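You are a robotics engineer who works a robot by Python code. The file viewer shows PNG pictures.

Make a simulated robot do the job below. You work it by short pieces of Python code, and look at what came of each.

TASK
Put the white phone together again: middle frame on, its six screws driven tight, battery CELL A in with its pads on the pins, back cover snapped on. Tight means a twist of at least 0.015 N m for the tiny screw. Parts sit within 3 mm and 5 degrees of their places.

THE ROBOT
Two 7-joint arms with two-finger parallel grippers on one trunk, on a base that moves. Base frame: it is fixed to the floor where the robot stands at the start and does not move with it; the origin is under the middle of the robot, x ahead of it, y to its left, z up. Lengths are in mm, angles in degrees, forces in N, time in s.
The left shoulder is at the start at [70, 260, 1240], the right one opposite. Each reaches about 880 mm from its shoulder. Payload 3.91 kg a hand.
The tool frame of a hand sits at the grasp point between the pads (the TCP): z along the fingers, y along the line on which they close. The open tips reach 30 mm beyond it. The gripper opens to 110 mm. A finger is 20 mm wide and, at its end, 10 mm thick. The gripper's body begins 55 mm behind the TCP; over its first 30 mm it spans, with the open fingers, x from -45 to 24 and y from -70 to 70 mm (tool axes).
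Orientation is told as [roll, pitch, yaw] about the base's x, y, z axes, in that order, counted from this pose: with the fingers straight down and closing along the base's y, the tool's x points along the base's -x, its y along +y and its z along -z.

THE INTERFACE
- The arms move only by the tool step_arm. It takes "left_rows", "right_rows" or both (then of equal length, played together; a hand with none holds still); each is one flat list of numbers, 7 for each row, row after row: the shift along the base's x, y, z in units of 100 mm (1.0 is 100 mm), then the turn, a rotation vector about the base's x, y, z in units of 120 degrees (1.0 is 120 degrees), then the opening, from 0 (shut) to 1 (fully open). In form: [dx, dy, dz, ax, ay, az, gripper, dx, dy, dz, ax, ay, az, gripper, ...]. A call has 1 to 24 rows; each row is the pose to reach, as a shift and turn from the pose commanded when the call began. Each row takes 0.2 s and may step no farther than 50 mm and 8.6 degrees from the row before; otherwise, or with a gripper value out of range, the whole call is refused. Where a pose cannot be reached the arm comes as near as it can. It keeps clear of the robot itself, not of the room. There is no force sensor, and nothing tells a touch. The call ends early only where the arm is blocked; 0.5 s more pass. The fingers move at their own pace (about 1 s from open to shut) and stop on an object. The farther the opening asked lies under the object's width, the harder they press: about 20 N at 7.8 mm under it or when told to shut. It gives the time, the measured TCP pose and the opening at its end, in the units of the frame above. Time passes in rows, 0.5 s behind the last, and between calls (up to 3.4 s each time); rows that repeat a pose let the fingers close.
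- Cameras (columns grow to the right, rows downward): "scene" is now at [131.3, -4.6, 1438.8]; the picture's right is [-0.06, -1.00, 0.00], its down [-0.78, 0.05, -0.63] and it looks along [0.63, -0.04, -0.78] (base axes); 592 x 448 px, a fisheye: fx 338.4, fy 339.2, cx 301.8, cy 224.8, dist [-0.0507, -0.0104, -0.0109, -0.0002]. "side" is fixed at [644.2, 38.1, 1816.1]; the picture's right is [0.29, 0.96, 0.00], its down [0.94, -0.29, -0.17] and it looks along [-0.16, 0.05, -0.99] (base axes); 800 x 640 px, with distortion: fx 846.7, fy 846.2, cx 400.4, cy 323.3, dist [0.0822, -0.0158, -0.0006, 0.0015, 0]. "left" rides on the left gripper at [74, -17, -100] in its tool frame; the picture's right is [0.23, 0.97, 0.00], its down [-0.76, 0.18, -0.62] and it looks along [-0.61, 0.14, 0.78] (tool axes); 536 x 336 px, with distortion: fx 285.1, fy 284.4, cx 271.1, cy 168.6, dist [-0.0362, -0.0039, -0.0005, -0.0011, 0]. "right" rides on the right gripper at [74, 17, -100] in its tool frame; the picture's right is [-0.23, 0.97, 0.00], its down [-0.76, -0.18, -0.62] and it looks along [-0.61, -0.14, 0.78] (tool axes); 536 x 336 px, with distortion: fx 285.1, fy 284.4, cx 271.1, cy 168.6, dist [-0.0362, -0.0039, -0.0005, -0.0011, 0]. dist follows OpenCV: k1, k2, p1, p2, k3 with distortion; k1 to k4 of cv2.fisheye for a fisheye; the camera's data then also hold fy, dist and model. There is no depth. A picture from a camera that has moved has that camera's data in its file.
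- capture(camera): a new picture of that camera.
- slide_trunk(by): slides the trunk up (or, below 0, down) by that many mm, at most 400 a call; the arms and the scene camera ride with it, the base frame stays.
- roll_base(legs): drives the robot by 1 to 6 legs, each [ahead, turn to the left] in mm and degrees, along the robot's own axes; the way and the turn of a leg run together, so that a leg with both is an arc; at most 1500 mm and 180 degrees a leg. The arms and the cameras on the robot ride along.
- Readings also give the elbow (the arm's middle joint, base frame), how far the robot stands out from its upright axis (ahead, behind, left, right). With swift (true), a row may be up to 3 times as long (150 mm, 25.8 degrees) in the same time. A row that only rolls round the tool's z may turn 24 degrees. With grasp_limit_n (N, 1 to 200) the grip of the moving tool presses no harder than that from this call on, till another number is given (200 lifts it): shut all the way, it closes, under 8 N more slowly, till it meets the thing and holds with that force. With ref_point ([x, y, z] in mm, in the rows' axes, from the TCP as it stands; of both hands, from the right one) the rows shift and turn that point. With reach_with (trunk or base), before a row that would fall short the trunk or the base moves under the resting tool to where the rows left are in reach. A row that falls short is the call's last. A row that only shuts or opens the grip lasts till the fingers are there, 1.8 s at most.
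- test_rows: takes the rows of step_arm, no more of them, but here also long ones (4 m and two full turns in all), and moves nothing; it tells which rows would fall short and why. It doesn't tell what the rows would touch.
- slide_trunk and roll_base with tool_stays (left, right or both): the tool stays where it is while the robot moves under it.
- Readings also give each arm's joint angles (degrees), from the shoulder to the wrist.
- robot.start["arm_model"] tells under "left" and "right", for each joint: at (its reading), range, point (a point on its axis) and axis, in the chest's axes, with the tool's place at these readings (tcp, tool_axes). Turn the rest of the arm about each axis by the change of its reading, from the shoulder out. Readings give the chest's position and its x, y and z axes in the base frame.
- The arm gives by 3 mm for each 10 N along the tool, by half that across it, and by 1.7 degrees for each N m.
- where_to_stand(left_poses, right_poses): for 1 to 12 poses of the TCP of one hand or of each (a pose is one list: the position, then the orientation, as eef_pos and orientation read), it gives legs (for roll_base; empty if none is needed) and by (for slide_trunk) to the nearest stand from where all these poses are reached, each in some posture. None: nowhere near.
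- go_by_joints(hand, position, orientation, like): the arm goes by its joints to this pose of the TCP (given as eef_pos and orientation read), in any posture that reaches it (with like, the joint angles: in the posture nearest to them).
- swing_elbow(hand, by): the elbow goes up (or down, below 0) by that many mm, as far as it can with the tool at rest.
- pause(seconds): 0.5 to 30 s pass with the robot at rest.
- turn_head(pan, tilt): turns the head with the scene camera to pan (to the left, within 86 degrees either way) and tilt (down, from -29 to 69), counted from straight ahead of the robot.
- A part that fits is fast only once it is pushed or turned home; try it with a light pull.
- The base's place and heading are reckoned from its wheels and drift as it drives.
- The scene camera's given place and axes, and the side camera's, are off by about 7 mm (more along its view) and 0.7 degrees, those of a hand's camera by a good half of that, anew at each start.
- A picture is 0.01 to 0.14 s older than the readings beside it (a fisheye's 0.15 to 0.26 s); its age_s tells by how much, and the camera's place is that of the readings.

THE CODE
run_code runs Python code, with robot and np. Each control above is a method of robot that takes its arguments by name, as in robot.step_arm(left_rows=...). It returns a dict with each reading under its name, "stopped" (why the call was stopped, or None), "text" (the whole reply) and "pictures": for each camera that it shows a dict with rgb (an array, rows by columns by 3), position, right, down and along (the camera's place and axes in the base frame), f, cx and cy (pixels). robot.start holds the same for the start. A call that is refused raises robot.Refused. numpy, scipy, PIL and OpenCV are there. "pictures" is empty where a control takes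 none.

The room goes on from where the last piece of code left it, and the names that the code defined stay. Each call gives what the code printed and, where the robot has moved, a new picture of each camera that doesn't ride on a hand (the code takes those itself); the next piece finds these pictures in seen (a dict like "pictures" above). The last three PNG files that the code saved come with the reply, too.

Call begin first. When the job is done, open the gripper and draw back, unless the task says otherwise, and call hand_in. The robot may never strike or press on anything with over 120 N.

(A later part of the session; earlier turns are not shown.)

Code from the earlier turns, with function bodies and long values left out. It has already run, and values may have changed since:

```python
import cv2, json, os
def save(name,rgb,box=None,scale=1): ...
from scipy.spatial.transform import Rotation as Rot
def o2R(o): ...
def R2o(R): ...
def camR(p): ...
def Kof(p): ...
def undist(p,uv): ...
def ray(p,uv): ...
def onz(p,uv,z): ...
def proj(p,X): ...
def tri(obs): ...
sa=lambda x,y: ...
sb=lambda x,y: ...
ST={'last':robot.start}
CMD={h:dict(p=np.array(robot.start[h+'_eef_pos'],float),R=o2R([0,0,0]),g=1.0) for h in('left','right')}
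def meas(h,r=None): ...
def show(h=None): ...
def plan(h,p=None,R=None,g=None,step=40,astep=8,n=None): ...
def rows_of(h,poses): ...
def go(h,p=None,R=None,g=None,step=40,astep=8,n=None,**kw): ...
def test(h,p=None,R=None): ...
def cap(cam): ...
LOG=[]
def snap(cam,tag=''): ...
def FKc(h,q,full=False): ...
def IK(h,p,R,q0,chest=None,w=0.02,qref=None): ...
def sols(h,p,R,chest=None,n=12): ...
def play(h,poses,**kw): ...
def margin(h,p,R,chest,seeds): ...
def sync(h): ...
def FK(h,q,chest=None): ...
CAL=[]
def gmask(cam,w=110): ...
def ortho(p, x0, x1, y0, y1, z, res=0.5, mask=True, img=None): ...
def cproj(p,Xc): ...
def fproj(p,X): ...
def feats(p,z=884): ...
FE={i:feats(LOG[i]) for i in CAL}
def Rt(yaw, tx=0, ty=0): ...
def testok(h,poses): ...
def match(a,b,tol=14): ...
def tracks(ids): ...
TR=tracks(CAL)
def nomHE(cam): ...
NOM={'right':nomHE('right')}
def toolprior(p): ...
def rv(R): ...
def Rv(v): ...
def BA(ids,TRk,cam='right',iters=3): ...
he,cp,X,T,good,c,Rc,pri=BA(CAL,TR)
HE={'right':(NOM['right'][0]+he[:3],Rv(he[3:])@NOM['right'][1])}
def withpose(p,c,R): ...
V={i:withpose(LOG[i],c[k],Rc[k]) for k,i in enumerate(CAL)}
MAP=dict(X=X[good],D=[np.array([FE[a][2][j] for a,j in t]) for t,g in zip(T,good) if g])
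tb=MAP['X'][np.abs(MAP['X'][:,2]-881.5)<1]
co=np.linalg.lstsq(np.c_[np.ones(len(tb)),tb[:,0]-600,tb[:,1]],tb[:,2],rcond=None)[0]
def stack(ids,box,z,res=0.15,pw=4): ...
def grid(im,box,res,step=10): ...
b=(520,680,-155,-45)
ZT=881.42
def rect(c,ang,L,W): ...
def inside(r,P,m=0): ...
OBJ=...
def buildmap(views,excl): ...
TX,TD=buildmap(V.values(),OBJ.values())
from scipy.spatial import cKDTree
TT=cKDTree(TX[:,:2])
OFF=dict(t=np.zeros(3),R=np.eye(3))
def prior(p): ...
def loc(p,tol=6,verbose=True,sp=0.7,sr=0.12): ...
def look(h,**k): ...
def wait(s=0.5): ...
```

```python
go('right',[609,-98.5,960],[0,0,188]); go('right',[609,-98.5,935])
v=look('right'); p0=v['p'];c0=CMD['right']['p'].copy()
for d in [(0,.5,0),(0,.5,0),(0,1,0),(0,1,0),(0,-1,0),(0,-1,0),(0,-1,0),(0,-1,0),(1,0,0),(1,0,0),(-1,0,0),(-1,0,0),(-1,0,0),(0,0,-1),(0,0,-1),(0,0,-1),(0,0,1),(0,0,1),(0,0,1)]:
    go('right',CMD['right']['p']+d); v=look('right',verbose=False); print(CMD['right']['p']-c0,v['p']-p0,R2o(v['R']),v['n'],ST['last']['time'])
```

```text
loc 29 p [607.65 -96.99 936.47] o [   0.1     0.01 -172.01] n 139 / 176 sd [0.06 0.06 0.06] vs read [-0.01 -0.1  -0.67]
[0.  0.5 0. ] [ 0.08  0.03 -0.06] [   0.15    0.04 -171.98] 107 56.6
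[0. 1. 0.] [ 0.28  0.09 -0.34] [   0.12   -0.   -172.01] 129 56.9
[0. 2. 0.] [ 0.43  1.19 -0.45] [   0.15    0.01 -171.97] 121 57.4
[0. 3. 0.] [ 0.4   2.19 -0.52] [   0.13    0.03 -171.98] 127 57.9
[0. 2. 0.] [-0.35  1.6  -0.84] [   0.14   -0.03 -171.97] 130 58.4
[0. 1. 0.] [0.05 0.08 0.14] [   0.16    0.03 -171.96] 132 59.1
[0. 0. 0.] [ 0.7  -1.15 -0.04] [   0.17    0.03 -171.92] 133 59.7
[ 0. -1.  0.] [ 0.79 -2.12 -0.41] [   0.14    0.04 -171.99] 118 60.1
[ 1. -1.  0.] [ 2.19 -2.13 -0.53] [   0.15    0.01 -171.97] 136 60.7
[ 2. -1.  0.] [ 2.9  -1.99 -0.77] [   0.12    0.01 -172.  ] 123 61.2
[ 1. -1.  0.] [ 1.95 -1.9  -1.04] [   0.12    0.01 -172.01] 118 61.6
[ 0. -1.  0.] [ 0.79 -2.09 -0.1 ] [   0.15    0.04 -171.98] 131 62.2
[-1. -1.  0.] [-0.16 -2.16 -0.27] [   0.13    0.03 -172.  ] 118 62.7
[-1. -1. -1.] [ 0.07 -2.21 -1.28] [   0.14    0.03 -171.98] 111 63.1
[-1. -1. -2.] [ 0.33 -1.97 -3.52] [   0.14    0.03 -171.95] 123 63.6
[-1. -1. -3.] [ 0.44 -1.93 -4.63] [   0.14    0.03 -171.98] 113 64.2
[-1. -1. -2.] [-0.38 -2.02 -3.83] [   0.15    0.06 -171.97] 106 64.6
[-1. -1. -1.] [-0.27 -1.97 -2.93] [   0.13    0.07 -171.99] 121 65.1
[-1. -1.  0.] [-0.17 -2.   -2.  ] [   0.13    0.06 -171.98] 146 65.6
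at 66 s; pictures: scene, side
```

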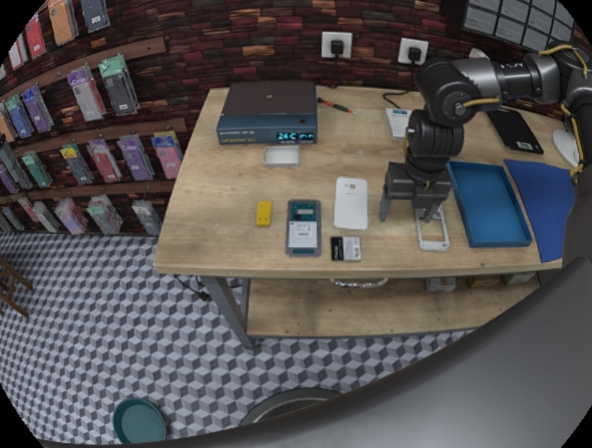

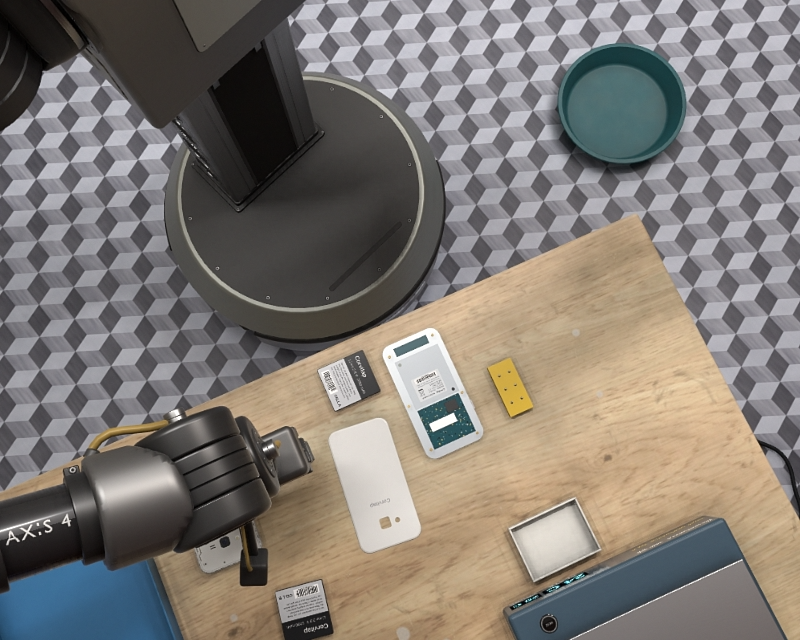

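```python
def sheet(ims,name,cols=3,scale=1):
    h,w=ims[0].shape[:2];rows=-(-len(ims)//cols);S=np.zeros((rows*h,cols*w,3),np.uint8)
    for k,im in enumerate(ims): S[k//cols*h:k//cols*h+h,k%cols*w:k%cols*w+w]=im
    save(name,S,None,scale)
print(len(LOG)); sheet([LOG[i]['rgb'] for i in (28,29,30,31,35,48)],'a.png',3,1)
v=look('right'); save('b.png',v['rgb'],None,2.3); print(ST['last']['text'])
```

```text
49
loc 49 p [607.45 -98.96 934.46] o [   0.13    0.07 -171.99] n 129 / 169 sd [0.1  0.06 0.09] vs read [-0.43  0.14  0.65]
time: 65.6
left_eef_pos: [364.5, 566.5, 1210.0]
left_orientation: [0.0, 0.0, 28.7]
left_width: 109.9
left_joint angles: [138.0, 36.2, -127.8, 92.1, -83.9, 36.6, 135.1]
left_elbow: [117.7, 551.2, 1462.2]
right_eef_pos: [608.1, -98.9, 933.3]
right_orientation: [0.1, 0.0, -172.0]
right_width: 82.8
right_joint angles: [106.8, 49.8, -124.8, 124.8, -66.1, -3.2, 1.6]
right_elbow: [619.6, -309.7, 1301.2]
right joints allow a turn about the tool's z of: [170.0, -170.0]
trunk travel left (down, up): [-750.0, 190.0]
robot x, y, heading: [79.8, 2.2, 28.5]
stands out: [576.0, 284.0, 548.0, 611.0]
chest position: [80.1, -0.7, 1238.0]
chest axes: [[0.8776, 0.4793, -0.0002], [-0.4793, 0.8776, 0.0001], [0.0002, 0.0001, 1.0]]
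head pan, tilt: [-20.0, 54.9]
at 66 s; pictures: a.png, b.png
```

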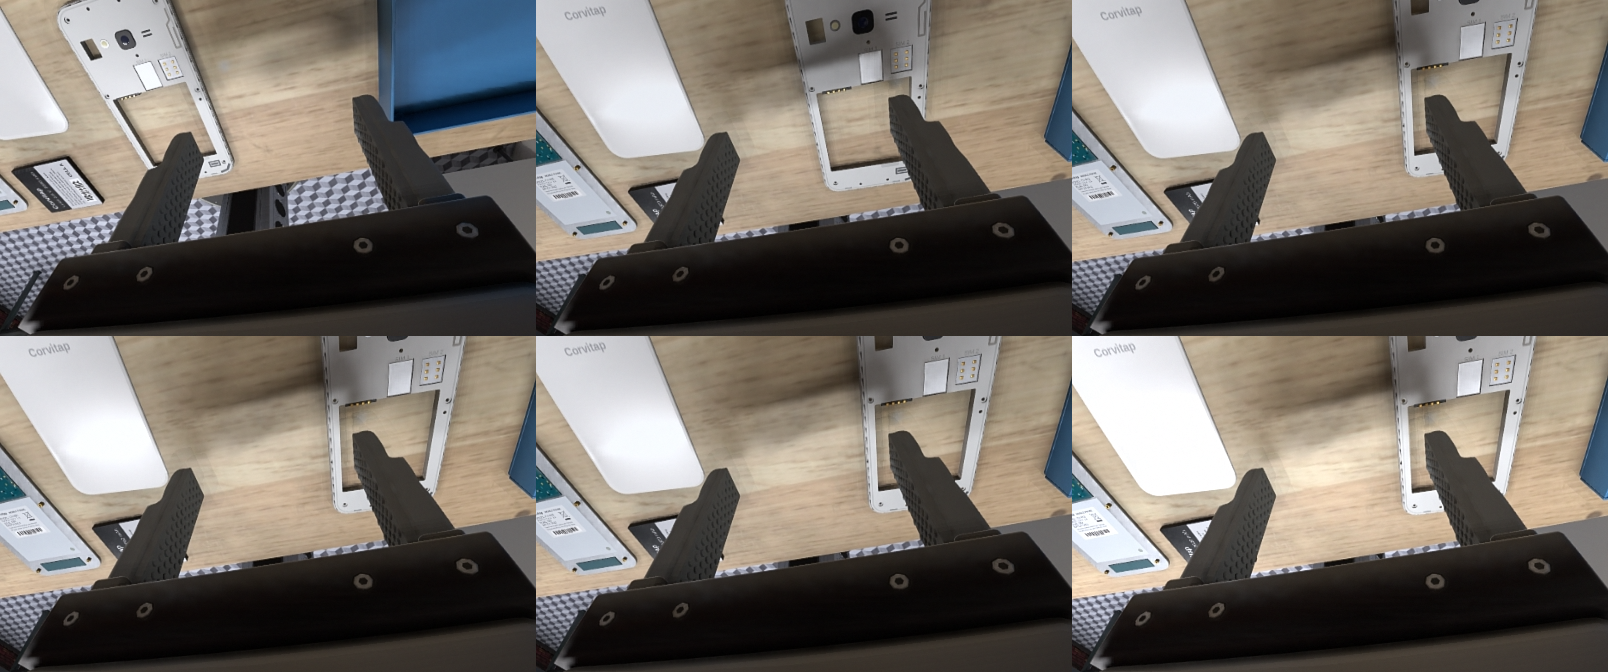

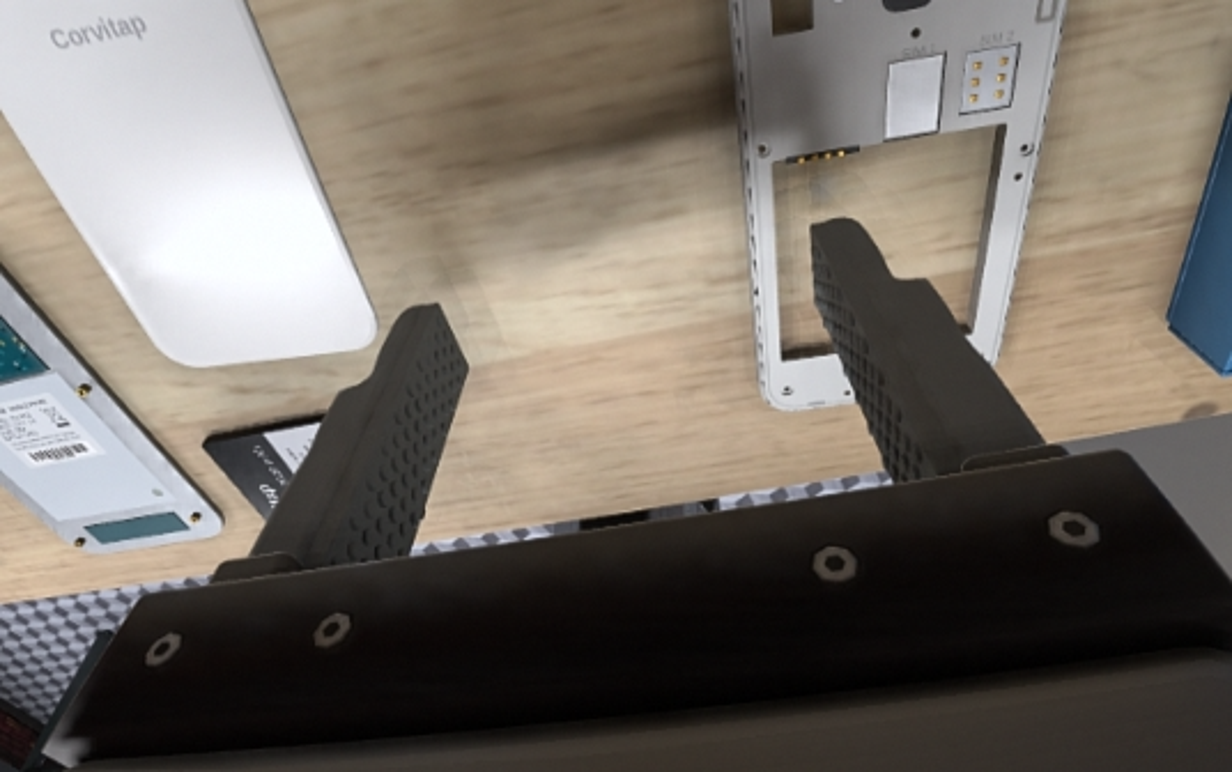

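```python
from scipy.optimize import minimize
from scipy.ndimage import map_coordinates
def Rz(a): return Rv([0,0,a])
def oimg(v,c,ang,z,L,W,res=0.25,img=None,R=None,mask=True):
    us=np.arange(L/2,-L/2-1e-6,-res);vs=np.arange(W/2,-W/2-1e-6,-res);U,Vv=np.meshgrid(us,vs,indexing='ij')
    P=np.stack([U,Vv,0*U],-1).reshape(-1,3)@(Rz(ang) if R is None else R).T+[c[0],c[1],z]
    uv=fproj(v,P).reshape(*U.shape,2).astype(np.float32)
    im=cv2.remap(v['rgb'] if img is None else img,uv[...,0],uv[...,1],cv2.INTER_CUBIC)
    m=cv2.remap(vmask(v) if mask else np.full(v['rgb'].shape[:2],255,np.uint8),uv[...,0],uv[...,1],cv2.INTER_NEAREST); return im,m
def fingerpolys(v,w):
    t,Rh=HE[v['cam']];out=[]
    for s in(1,-1):
        for z0,z1,t0,t1,hw in[(31,10,11,14,11),(12,-55,18,24,12)]:
            P=np.array([[x,s*(w/2+dy),z] for z,th in((z0,t0),(z1,t1)) for x in(-hw,hw) for dy in(-1,th)])
            out.append(cv2.convexHull(np.round(cproj(v,(P-t)@Rh)).astype(np.int32)))
    return out
BODY={'right':np.array([(0,336),(8,312),(40,268),(56,250),(80,240),(467,190),(536,183),(536,336)]),'left':np.array([(0,336),(0,185),(22,160),(80,170),(460,236),(480,240),(515,305),(536,320),(536,336)])}
def vmask(v):
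    if 'mask' in v: return v['mask']
    m=np.full(v['rgb'].shape[:2],255,np.uint8)
    if v['cam'] in HE:
        cv2.fillPoly(m,[BODY[v['cam']].astype(np.int32)],0)
        for P in fingerpolys(v,v.get('w',110)): cv2.fillConvexPoly(m,P,0)
    v['mask']=m; return m
_snap=snap
def snap(cam,tag=''):
    p=_snap(cam,tag)
    if cam in('left','right'): p['w']=ST['last'][cam+'_width']
    return p
def ortho(p,x0,x1,y0,y1,z,res=0.5,mask=True,img=None):
    xs=np.arange(x1,x0,-res);ys=np.arange(y1,y0,-res)
    X,Y=np.meshgrid(xs,ys,indexing='ij');P=np.stack([X,Y,np.full_like(X,z)],-1).reshape(-1,3)
    uv=fproj(p,P).reshape(len(xs),len(ys),2).astype(np.float32)
    im=cv2.remap(p['rgb'] if img is None else img,uv[...,0],uv[...,1],cv2.INTER_CUBIC)
    m0=vmask(p) if mask else np.full(p['rgb'].shape[:2],255,np.uint8)
    return im,cv2.remap(m0,uv[...,0],uv[...,1],cv2.INTER_NEAREST)
def ostack(vs,c,ang,z,L,W,res=0.25,pw=4):
    acc=0;Wt=0
    for v in vs:
        im,m=oimg(v,c,ang,z,L,W,res); d=v['position']-[c[0],c[1],z]; w=(d[2]/np.linalg.norm(d))**2*(150/np.linalg.norm(d))**pw
        m=cv2.GaussianBlur(cv2.erode(m,np.ones((9,9),np.uint8)).astype(np.float32)/255,(0,0),2)[...,None]*w
        acc=acc+im*m;Wt=Wt+m
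    return np.clip(acc/np.maximum(Wt,1e-9),0,255).astype(np.uint8)
def hp(im,s=6):
    g=np.log(cv2.cvtColor(im,cv2.COLOR_RGB2GRAY).astype(np.float32)+25); return cv2.GaussianBlur(g,(0,0),1)-cv2.GaussianBlur(g,(0,0),s)
TPL={}
def mktpl(name,vs,c,ang,z,L,W,maskfn=None,res=0.25):
    im=ostack(vs,c,ang,z,L,W,res);us=np.arange(L/2,-L/2-1e-6,-res);vv=np.arange(W/2,-W/2-1e-6,-res);U,Vv=np.meshgrid(us,vv,indexing='ij')
    TPL[name]=dict(im=im,h=hp(im),m=np.ones(U.shape,bool) if maskfn is None else maskfn(U,Vv),L=L,W=W,res=res,U=U,V=Vv)
def rr(U,Vv,L,W,r):
    a=np.maximum(np.abs(U)-(L/2-r),0);b=np.maximum(np.abs(Vv)-(W/2-r),0); return np.hypot(a,b)<r
def find(name,vs,c,ang,z,search=0,freez=False,extra=None,verbose=True,tilt=False):
    T=TPL[name];res=T['res'];c=np.array(c[:2],float);Tm=T['m'] if extra is None else T['m']&extra(T['U'],T['V'])
    if search:
        best=(-9,)
        for da in np.arange(-search[1],search[1]+.1,1.5):
            S=0
            for v in vs:
                im,m=oimg(v,c,ang+da,z,T['L']+2*search[0],T['W']+2*search[0],res)
                S=S+cv2.matchTemplate(hp(im)*(cv2.erode(m,np.ones((9,9),np.uint8))>0),(T['h']*Tm).astype(np.float32),cv2.TM_CCORR)
            r_,c_=np.unravel_index(S.argmax(),S.shape)
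            if S.max()>best[0]: best=(S.max(),da,search[0]-r_*res,search[0]-c_*res)
        ang=ang+best[1];c=c+(Rz(ang)@[best[2],best[3],0])[:2]
    x=np.array([c[0],c[1],ang,z,0,0.]);free=[0,1,2]+([3] if freez else [])+([4,5] if tilt else [])
    def rend(x,v): return oimg(v,x[:2],0,x[3],T['L'],T['W'],res,R=Rz(x[2])@Rv([x[4],x[5],0]))
    for it in range(10):
        Js=[];rs=[];ncc=[]
        for v in vs:
            im,m=rend(x,v);k=Tm&(cv2.erode(m,np.ones((11,11),np.uint8))>0)
            if k.sum()<500: continue
            h=hp(im)[k];t=T['h'][k];g=t.std()/h.std();ncc.append(np.corrcoef(h,t)[0,1])
            J=np.array([(hp(rend(x+.15*np.eye(6)[j],v)[0])[k]-hp(rend(x-.15*np.eye(6)[j],v)[0])[k])/.3 for j in free]).T*g
            r=h*g-t;w=1/np.sqrt(1+(r/(1.5*t.std()))**2);Js.append(J*w[:,None]);rs.append(r*w)
        d=np.linalg.lstsq(np.vstack(Js),-np.concatenate(rs),rcond=None)[0];x[free]+=d*1.3
        if np.abs(d).max()<.01: break
    if verbose: print(name,'x,y,ang,z,tilt',x,'ncc',np.round(ncc,2))
    return x
CV=[V[i] for i in CAL]
mktpl('frame',CV,(600.7,-99.7),8,886.2,140,76,lambda U,Vv:rr(U,Vv,128,64,9)&~((U>-44)&(U<7.5)&(np.abs(Vv)<24.5)))
mktpl('phone',CV,(572.2,97.15),8,884.4,140,76,lambda U,Vv:rr(U,Vv,129,65,9))
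go('right',[615,-160,965],[0,0,188]); v1=look('right')
fx=find('frame',[v1],(615,-165),0,886.2,search=(30,20))
sheet([TPL['frame']['im'],oimg(v1,fx[:2],fx[2],fx[3],140,76)[0],TPL['phone']['im']],'a.png',3,1.6)
save('b.png',v1['rgb']*(vmask(v1)[...,None]/510+.5),None,1.5)
```

```text
loc 50 p [ 615.54 -159.12  964.45] o [   0.17   -0.05 -171.98] n 115 / 165 sd [0.13 0.09 0.11] vs read [ 0.31  0.16 -0.38]
frame x,y,ang,z,tilt [ 622.12 -163.04    4.95  886.2     0.      0.  ] ncc [0.92]
at 67 s; pictures: scene, side, a.png, b.png
```

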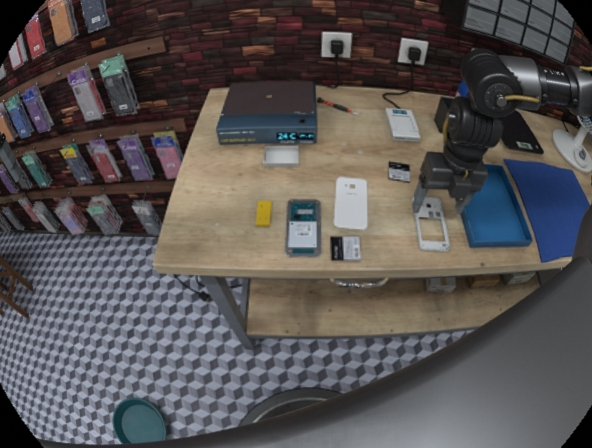

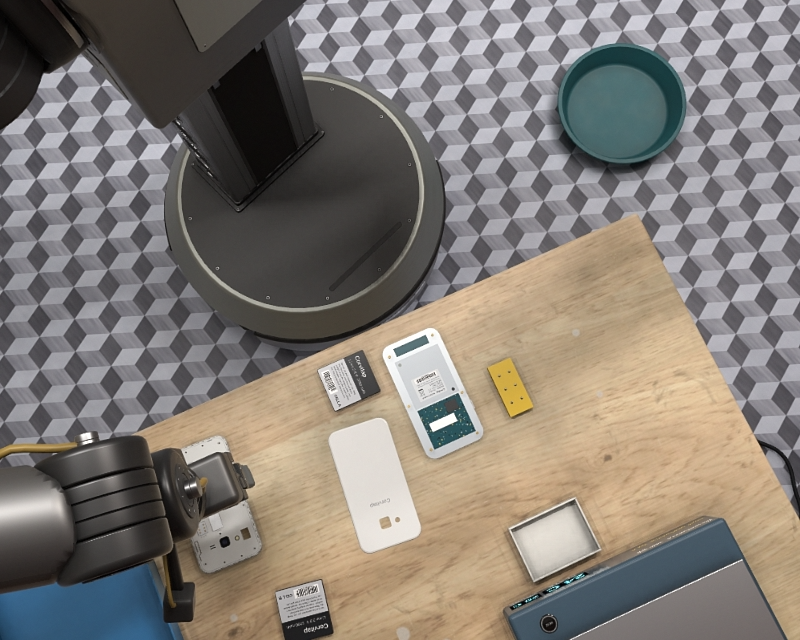

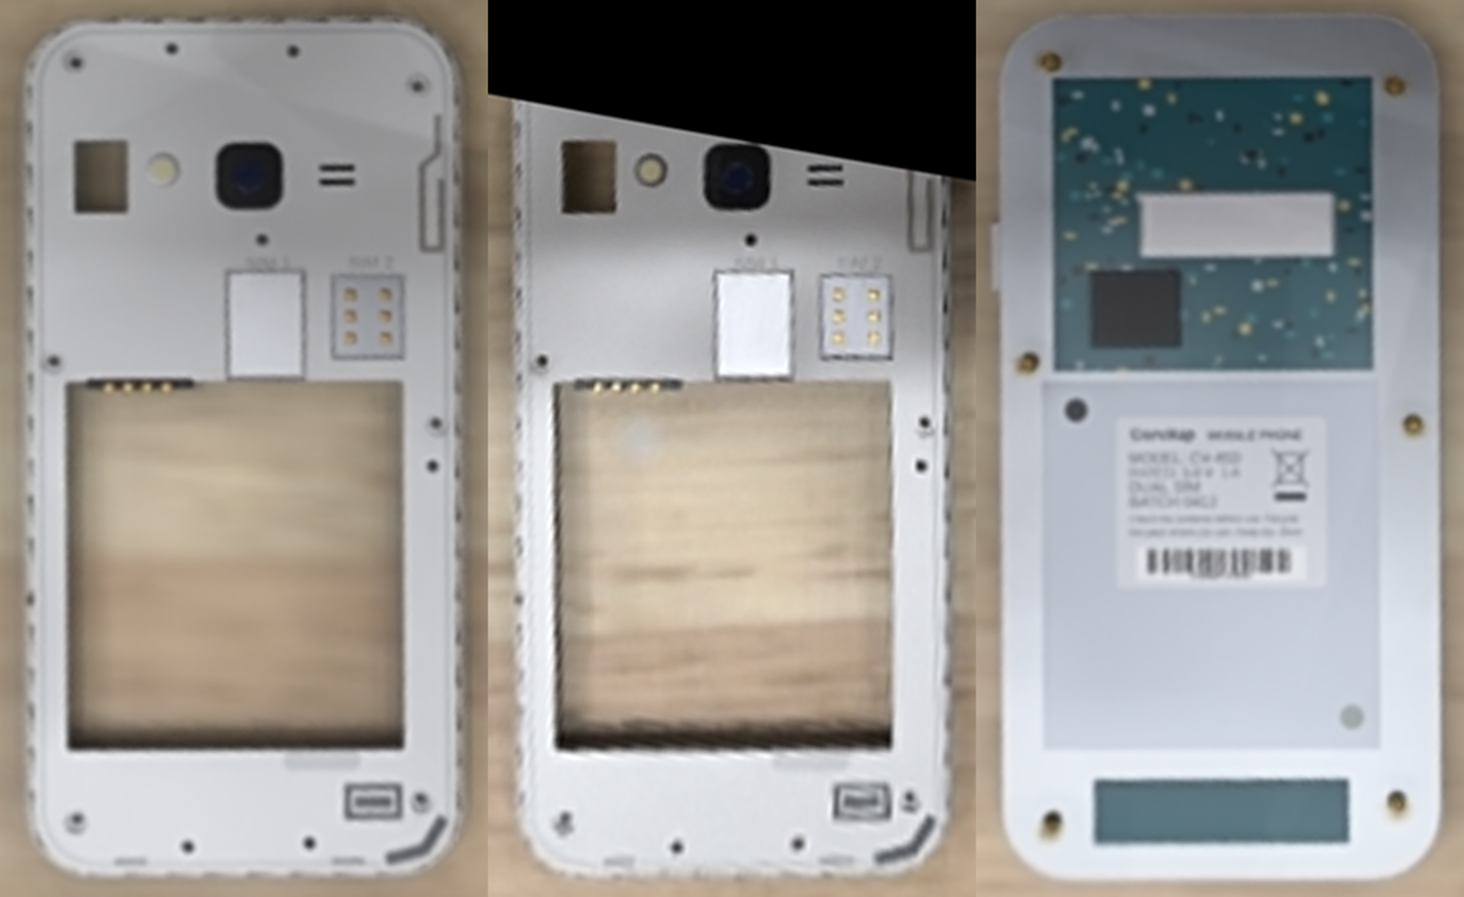

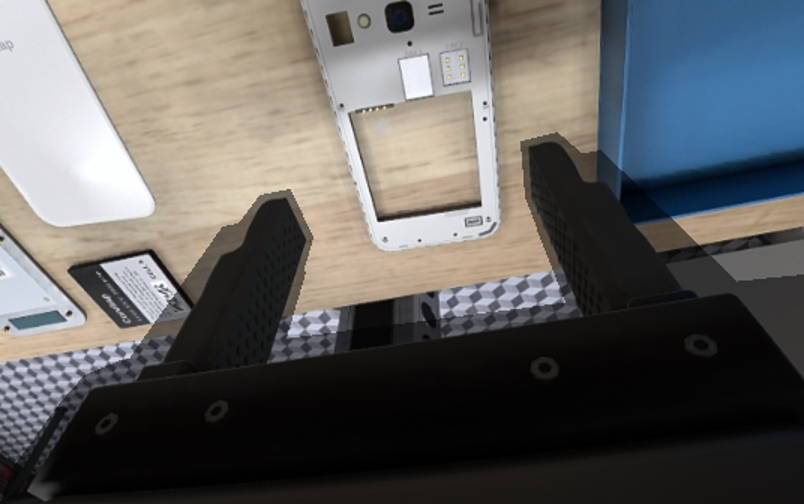

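```python
print('tray foot',onz(v1,(620/1.5,190/1.5),ZT),onz(v1,(600/1.5,200/1.5),ZT),onz(v1,(600/1.5,20/1.5),ZT),'rim',onz(v1,(620/1.5,190/1.5),ZT+25))
def servo(h,p,R=None,tol=0.3,n=6,axes=(1,1,1),verbose=True,rtol=0.15,gain=0.85):
    p=np.array(p,float); R=None if R is None else (o2R(R) if np.ndim(R)==1 else R)
    for i in range(n+1):
        v=look(h,verbose=False); e=(p-v['p'])*axes; er=np.zeros(3) if R is None else rv(R@v['R'].T)
        if (np.linalg.norm(e)<tol and np.linalg.norm(er)<rtol) or i==n: break
        if not go(h,CMD[h]['p']+e*(gain if i else 1),Rv(er)@CMD[h]['R']): break
    if verbose: print('servo',i,'p',v['p'],'err',e,er,'n',v['n'],'cmd-true',CMD[h]['p']-v['p'])
    return v
gp=fx[:2]+Rz(fx[2])[:2,0]*8
go('right',[*gp,940],[0,0,180+fx[2]],g=80/110)
v=servo('right',[*gp,940],[0,0,180+fx[2]],tol=.6); fx2=find('frame',[v],fx[:2],fx[2],886.2,search=(4,0))
save('a.png',v['rgb'],None,2)
```

```text
tray foot [ 577.7  -261.78  881.42] [ 572.64 -252.78  881.42] [ 656.15 -238.12  881.42] rim [ 593.26 -248.86  906.42]
servo 6 p [ 630.27 -162.24  939.53] err [-0.18 -0.11  0.47] [ 0.17  0.31 -0.24] n 81 cmd-true [ 0.56 -1.93  0.33]
frame x,y,ang,z,tilt [ 622.12 -163.13    4.97  886.2     0.      0.  ] ncc [0.91]
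at 72 s; pictures: scene, side, a.png
```

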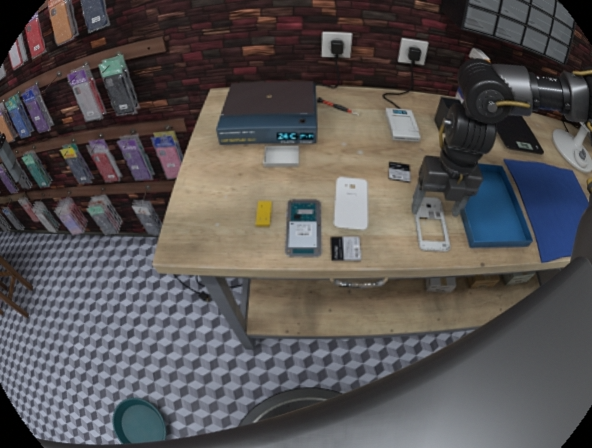

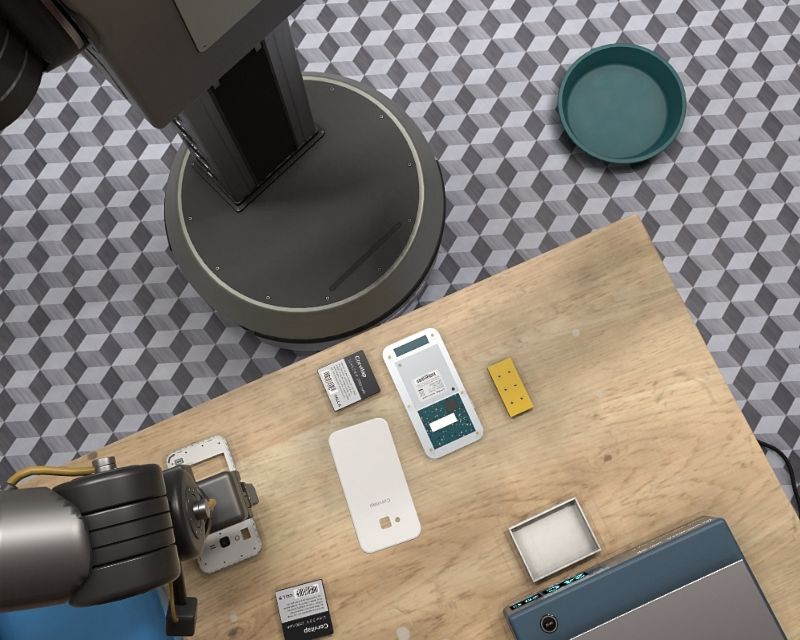

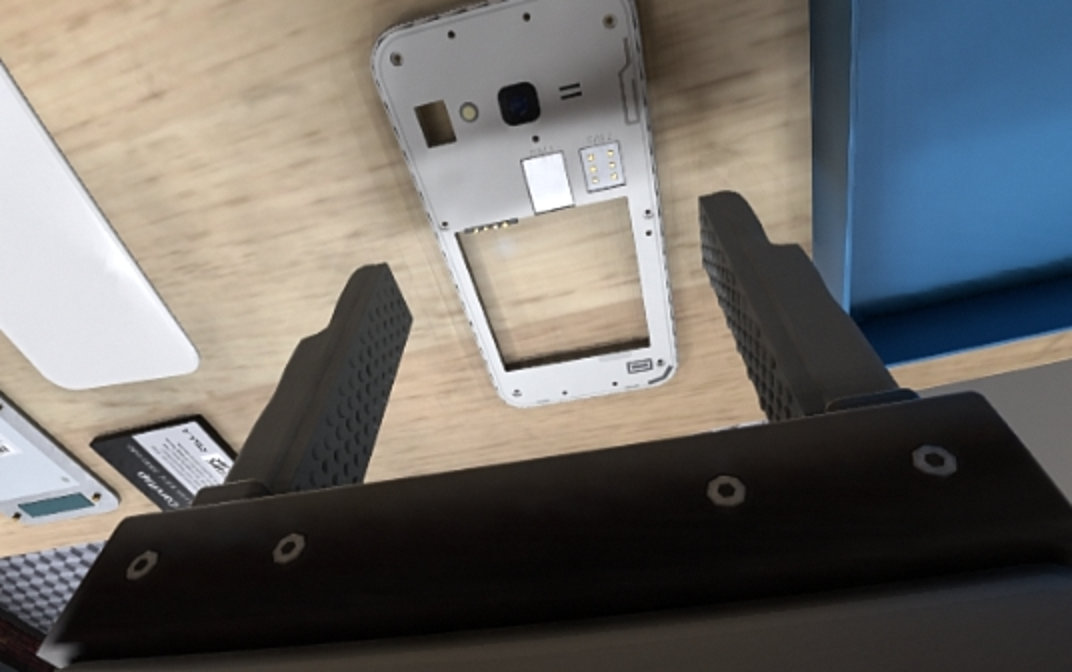

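```python
go('right',CMD['right']['p']+[0,0,-22],step=12); v=look('right')
zs=[]
for i in range(12):
    go('right',CMD['right']['p']+[0,0,-1]); v=look('right',verbose=False); zs.append(v['p'][2]); print(CMD['right']['p'],v['p'],R2o(v['R']),v['n'])
    if len(zs)>2 and zs[-3]-zs[-1]<0.35 and zs[-1]<913.5: break
save('a.png',v['rgb'],None,2)
fx2=find('frame',[v],fx[:2],fx[2],886.2,search=(4,0))
```

```text
loc 58 p [ 629.71 -163.33  918.  ] o [   0.13    0.26 -174.83] n 69 / 96 sd [0.1  0.09 0.11] vs read [ 0.29  0.06 -0.31]
[ 630.83 -164.17  916.85] [ 629.73 -162.59  917.04] [   0.13    0.39 -174.81] 66
[ 630.83 -164.17  915.85] [ 630.88 -162.53  916.97] [   0.2     0.32 -174.77] 77
[ 630.83 -164.17  914.85] [ 630.98 -163.5   915.68] [   0.15    0.28 -174.8 ] 79
[ 630.83 -164.17  913.85] [ 630.13 -163.91  914.49] [   0.2     0.34 -174.76] 65
[ 630.83 -164.17  912.85] [ 630.29 -164.11  913.26] [   0.13    0.37 -174.83] 59
[ 630.83 -164.17  911.85] [ 630.41 -164.02  913.19] [   0.16    0.34 -174.8 ] 54
[ 630.83 -164.17  910.85] [ 630.78 -164.1   911.99] [   0.18    0.34 -174.8 ] 64
[ 630.83 -164.17  909.85] [ 629.66 -162.97  910.71] [   0.18    0.31 -174.78] 65
[ 630.83 -164.17  908.85] [ 629.7  -163.15  910.64] [   0.08    0.34 -174.76] 64
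[ 630.83 -164.17  907.85] [ 629.69 -163.39  910.57] [  -0.01    0.35 -174.79] 60
frame x,y,ang,z,tilt [ 622.05 -163.13    4.95  886.2     0.      0.  ] ncc [0.9]
at 78 s; pictures: scene, side, a.png
```

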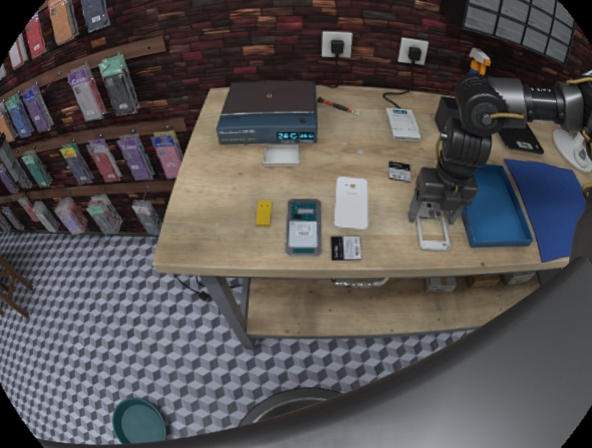

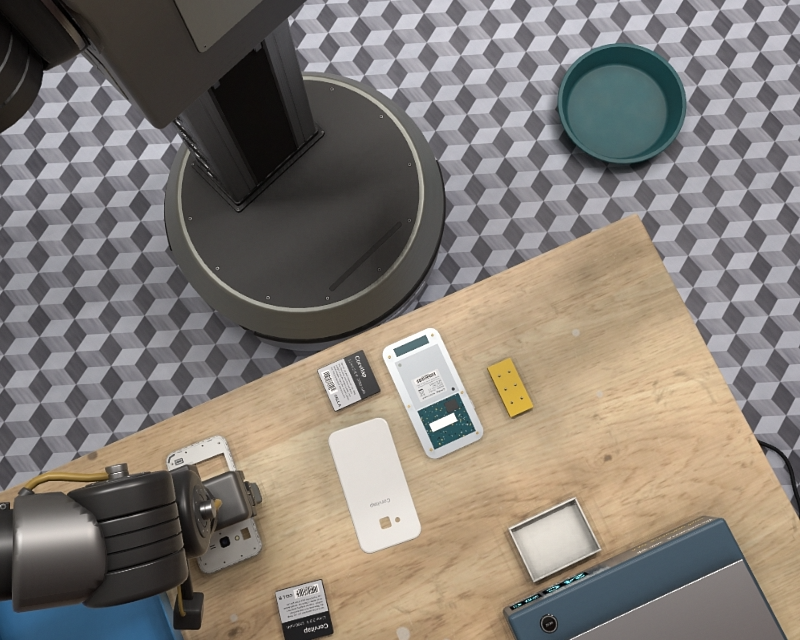

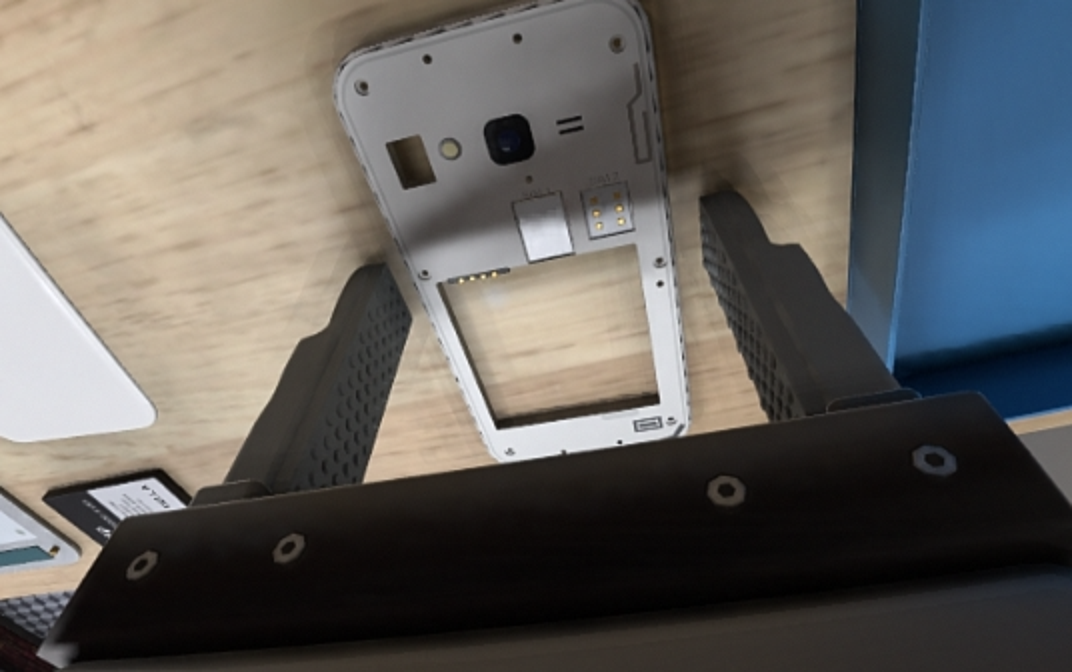

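```python
ZTOUCH=910.65
go('right',CMD['right']['p']+[0,0.3,3.0]); v=look('right')
go('right',g=0.5,grasp_limit_n=12); go('right',g=0.5,n=3); show('right'); v=look('right')
fx3=find('frame',[v],fx[:2],fx[2],886.2,search=(4,0),freez=True)
go('right',CMD['right']['p']+[0,0,25],step=8); v=look('right')
fx4=find('frame',[v],fx3[:2],fx3[2],v['p'][2]-911.3+886.2,search=(4,0),freez=True,tilt=True)
save('a.png',v['rgb'],None,2);show('right')
```

```text
loc 69 p [ 630.11 -163.69  912.33] o [   0.08    0.29 -174.81] n 70 / 87 sd [0.09 0.1  0.13] vs read [0.13 0.52 0.66]
right t 80.1 pos [629.4, -163.8, 912.2] ori [0.1, 0.4, -174.8] w 68.9 cmd [ 630.83 -163.87  910.85] [  -0.01    0.14 -174.89] J [104.6, 60.8, -125.0, 121.2, -67.3, -5.4, -9.4]
loc 70 p [ 629.83 -163.67  912.56] o [   0.09    0.33 -174.81] n 71 / 96 sd [0.1  0.1  0.14] vs read [0.06 0.48 0.68]
frame x,y,ang,z,tilt [ 621.85 -164.42    4.99  886.65    0.      0.  ] ncc [0.9]
loc 71 p [ 630.42 -163.42  937.13] o [   0.07    0.32 -174.83] n 96 / 119 sd [0.12 0.12 0.2 ] vs read [-0.52  0.03  0.51]
frame x,y,ang,z,tilt [ 622.52 -164.15    4.95  911.45    0.13   -0.11] ncc [0.86]
right t 81.3 pos [631.1, -162.9, 936.0] ori [0.1, 0.4, -174.9] w 68.9 cmd [ 630.83 -163.87  935.85] [  -0.01    0.14 -174.89] J [107.9, 61.5, -123.6, 122.7, -70.5, -2.5, -8.2]
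at 81 s; pictures: scene, side, a.png
```

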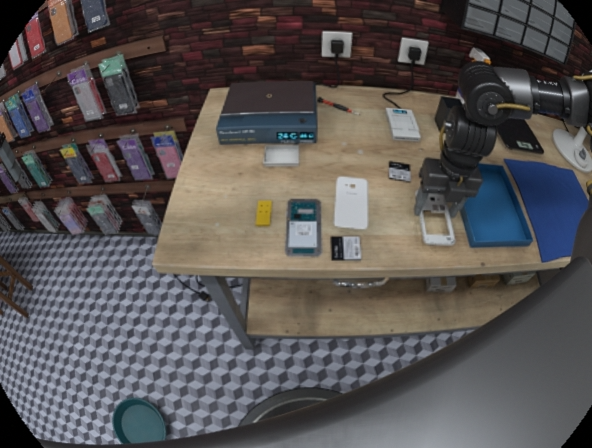

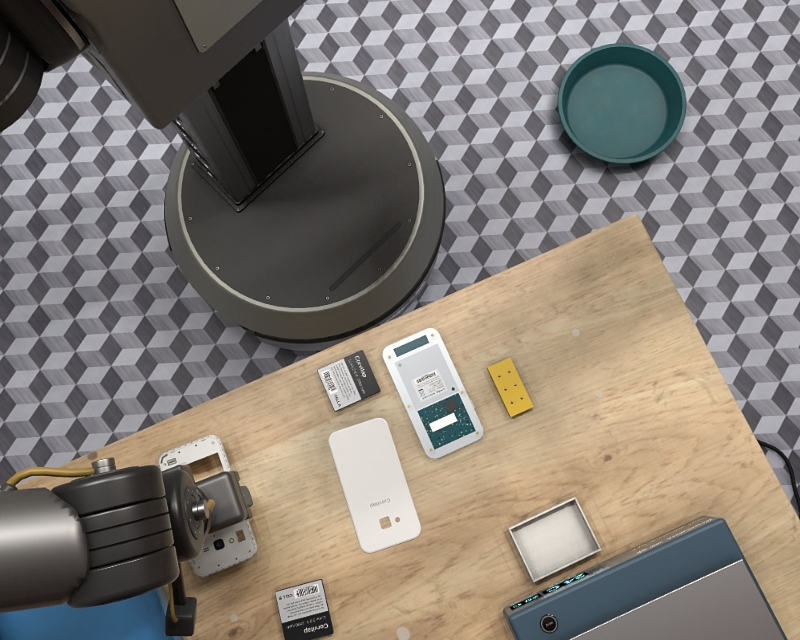

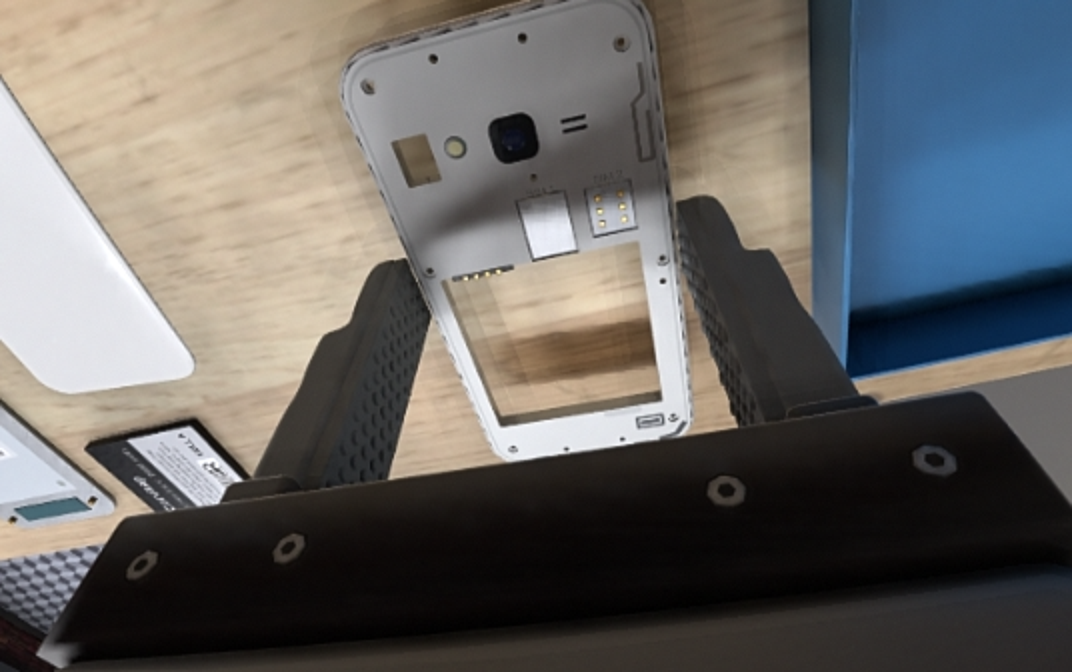

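```python
def held(x,v):
    R=Rz(x[2])@Rv([x[4],x[5],0]); return v['R'].T@(np.array([x[0],x[1],x[3]])-v['p']),v['R'].T@R
def toolfor(hd,c,ang,z):
    R=Rz(ang)@hd[1].T; return np.array([c[0],c[1],z])-R@hd[0],R
def objpose(hd,v):
    R=v['R']@hd[1]; return v['p']+v['R']@hd[0],Rot.from_matrix(R).as_euler('xyz',degrees=True)
HF=held(fx4,v); print(HF[0])
go('right',[600,-60,950],[0,0,188],step=25); go('right',[585,35,950],step=25); v=look('right')
def maskheld(v,hd,L,W):
    P=np.array([[a*L/2,b*W/2,z] for a in(-1,1) for b in(-1,1) for z in(1,-6)])@hd[1].T+hd[0];t,Rh=HE[v['cam']]
    m=vmask(v).copy();cv2.fillConvexPoly(m,cv2.convexHull(np.round(cproj(v,(P-t)@Rh)).astype(np.int32)),0);v['mask']=m
maskheld(v,HF,136,72)
px=find('phone',[v],(572.2,97.15),8,884.4,search=(6,3))
save('a.png',v['rgb'],None,1.6)
p,R=toolfor(HF,px[:2],px[2],889.2+12); print(p,R2o(R))
go('right',p+[0,0,22],R,step=25);go('right',p,R,step=12); v=servo('right',p,R,tol=.5,rtol=.4)
x=find('frame',[v],px[:2],px[2],901.2,freez=True,tilt=True);print(objpose(HF,v))
save('b.png',v['rgb'],None,2)
```

```text
[-8.08 -0.01 25.64]
loc 72 p [583.68  38.58 949.31] o [  -0.     -0.05 -172.29] n 356 / 464 sd [0.06 0.06 0.05] vs read [-0.45  0.14 -0.19]
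phone x,y,ang,z,tilt [572.06  97.31   8.09 884.4    0.     0.  ] ncc [0.76]
[579.95  98.54 926.87] [   0.2     0.21 -171.69]
servo 3 p [580.27  98.57 926.84] err [-0.32 -0.04  0.03] [0.28 0.11 0.13] n 313 cmd-true [ 0.82 -1.11 -0.4 ]
frame x,y,ang,z,tilt [572.46  97.21   8.   901.19  -0.43  -0.04] ncc [0.79]
(array([572.43,  97.24, 901.16]), array([-0.29, -0.07,  7.96]))
at 89 s; pictures: scene, side, a.png, b.png
```

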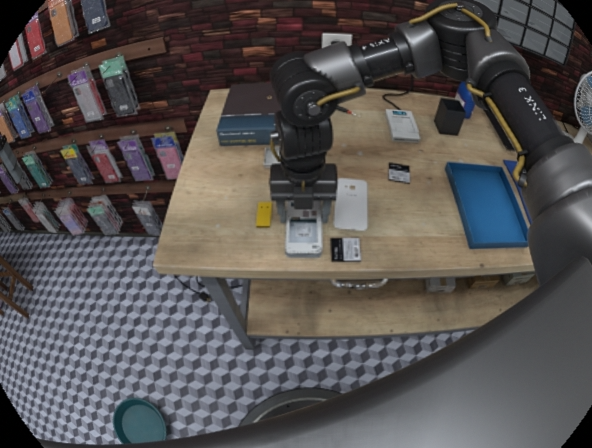

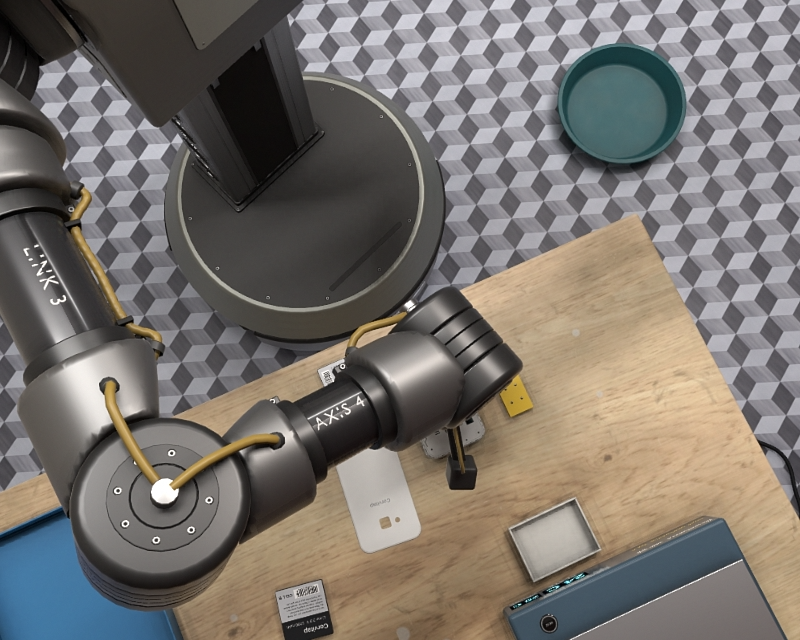

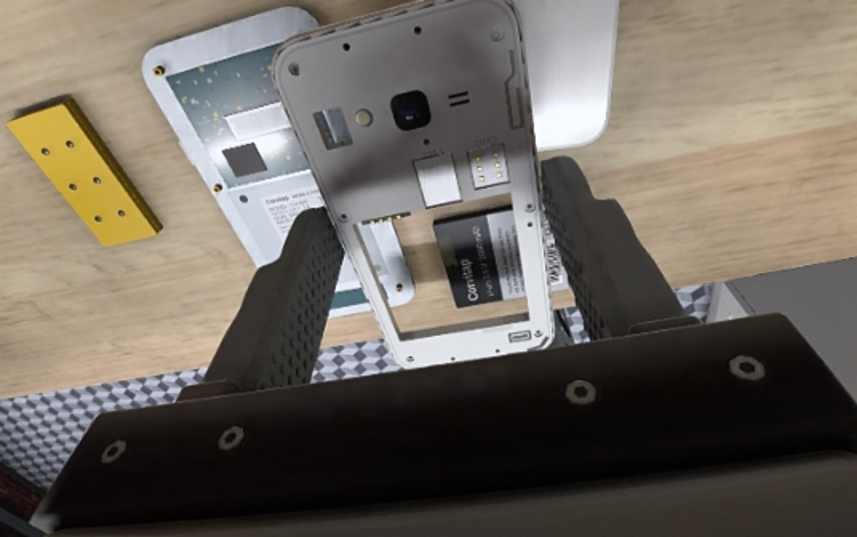

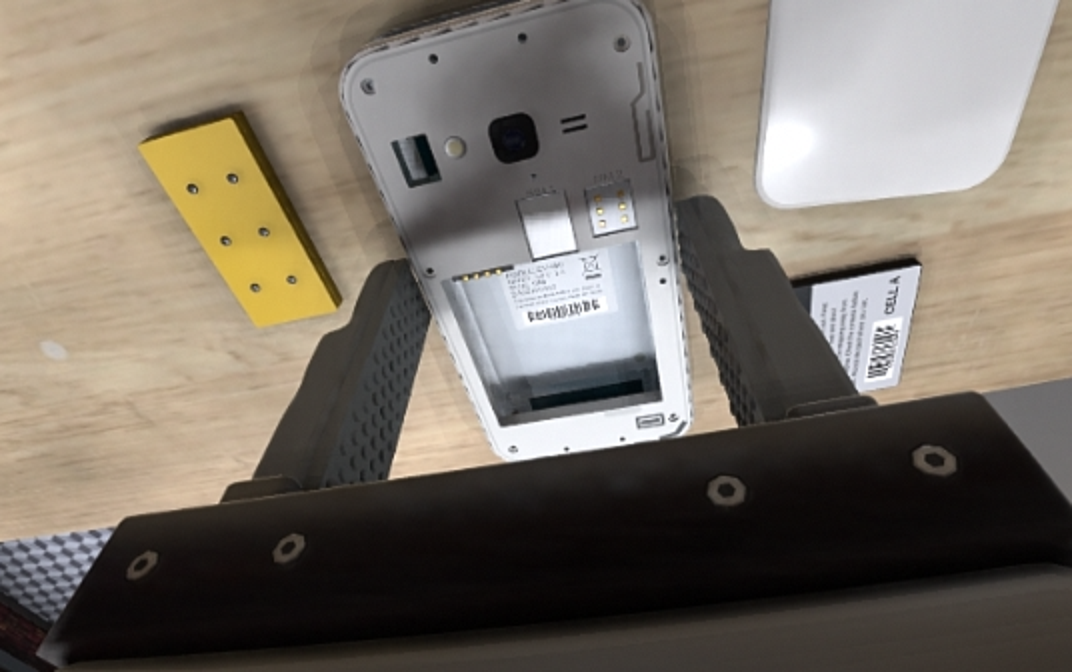

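```python
PH=np.array([572.15,97.22,8.02])
p,R=toolfor(HF,PH[:2],PH[2],889.2+4)
go('right',CMD['right']['p']+[0,0,-8],step=4); v=servo('right',p,None,tol=.3,axes=(1,1,0))
zs=[]
for i in range(12):
    o,a=objpose(HF,v); e=np.r_[PH[:2]-o[:2],0]
    if o[2]>890.3 and np.linalg.norm(e)>0.5: d=e*.8
    else: d=np.array([0,0,-0.8])+(e*.5 if o[2]>890.3 else 0)
    go('right',CMD['right']['p']+d); v=look('right',verbose=False); o,a=objpose(HF,v)
    if d[2]<0: zs.append(o[2])
    print(CMD['right']['p']-v['p'],o,a)
    if len(zs)>2 and zs[-3]-zs[-1]<0.3 and (CMD['right']['p']-v['p'])[2]<-1.5: break
x=find('frame',[v],PH[:2],PH[2],o[2],freez=True,tilt=True)
save('b.png',v['rgb'],None,2)
```

```text
servo 6 p [580.54  98.51 918.52] err [-0.5  -0.07  0.  ] [0. 0. 0.] n 252 cmd-true [-0.03 -1.18 -0.08]
[-0.51 -1.11 -0.17] [572.76  97.14 892.94] [-0.32 -0.03  7.97]
[-0.18 -0.97  0.03] [571.95  97.07 892.73] [-0.3  -0.06  7.95]
[ 0.03 -0.95 -0.79] [571.86  97.12 892.75] [-0.32 -0.11  7.96]
[ 0.18 -0.89 -0.41] [571.85  97.1  891.57] [-0.33 -0.1   7.97]
[ 0.84 -1.12  0.56] [571.33  97.4  889.8 ] [-0.3  -0.06  7.95]
[ 0.62 -0.26 -0.11] [571.57  96.57 889.66] [-0.27 -0.12  7.94]
[ 0.4 -0.6 -0.6] [571.74  96.87 889.37] [-0.32  0.    7.97]
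[ 0.44 -0.55 -1.4 ] [571.73  96.85 889.36] [-0.27 -0.09  7.96]
[ 0.77 -0.75 -2.1 ] [571.42  97.2  889.25] [ 0.06 -0.17  7.91]
frame x,y,ang,z,tilt [571.49  97.17   7.9  889.33   0.04  -0.17] ncc [0.88]
at 96 s; pictures: scene, side, b.png
```

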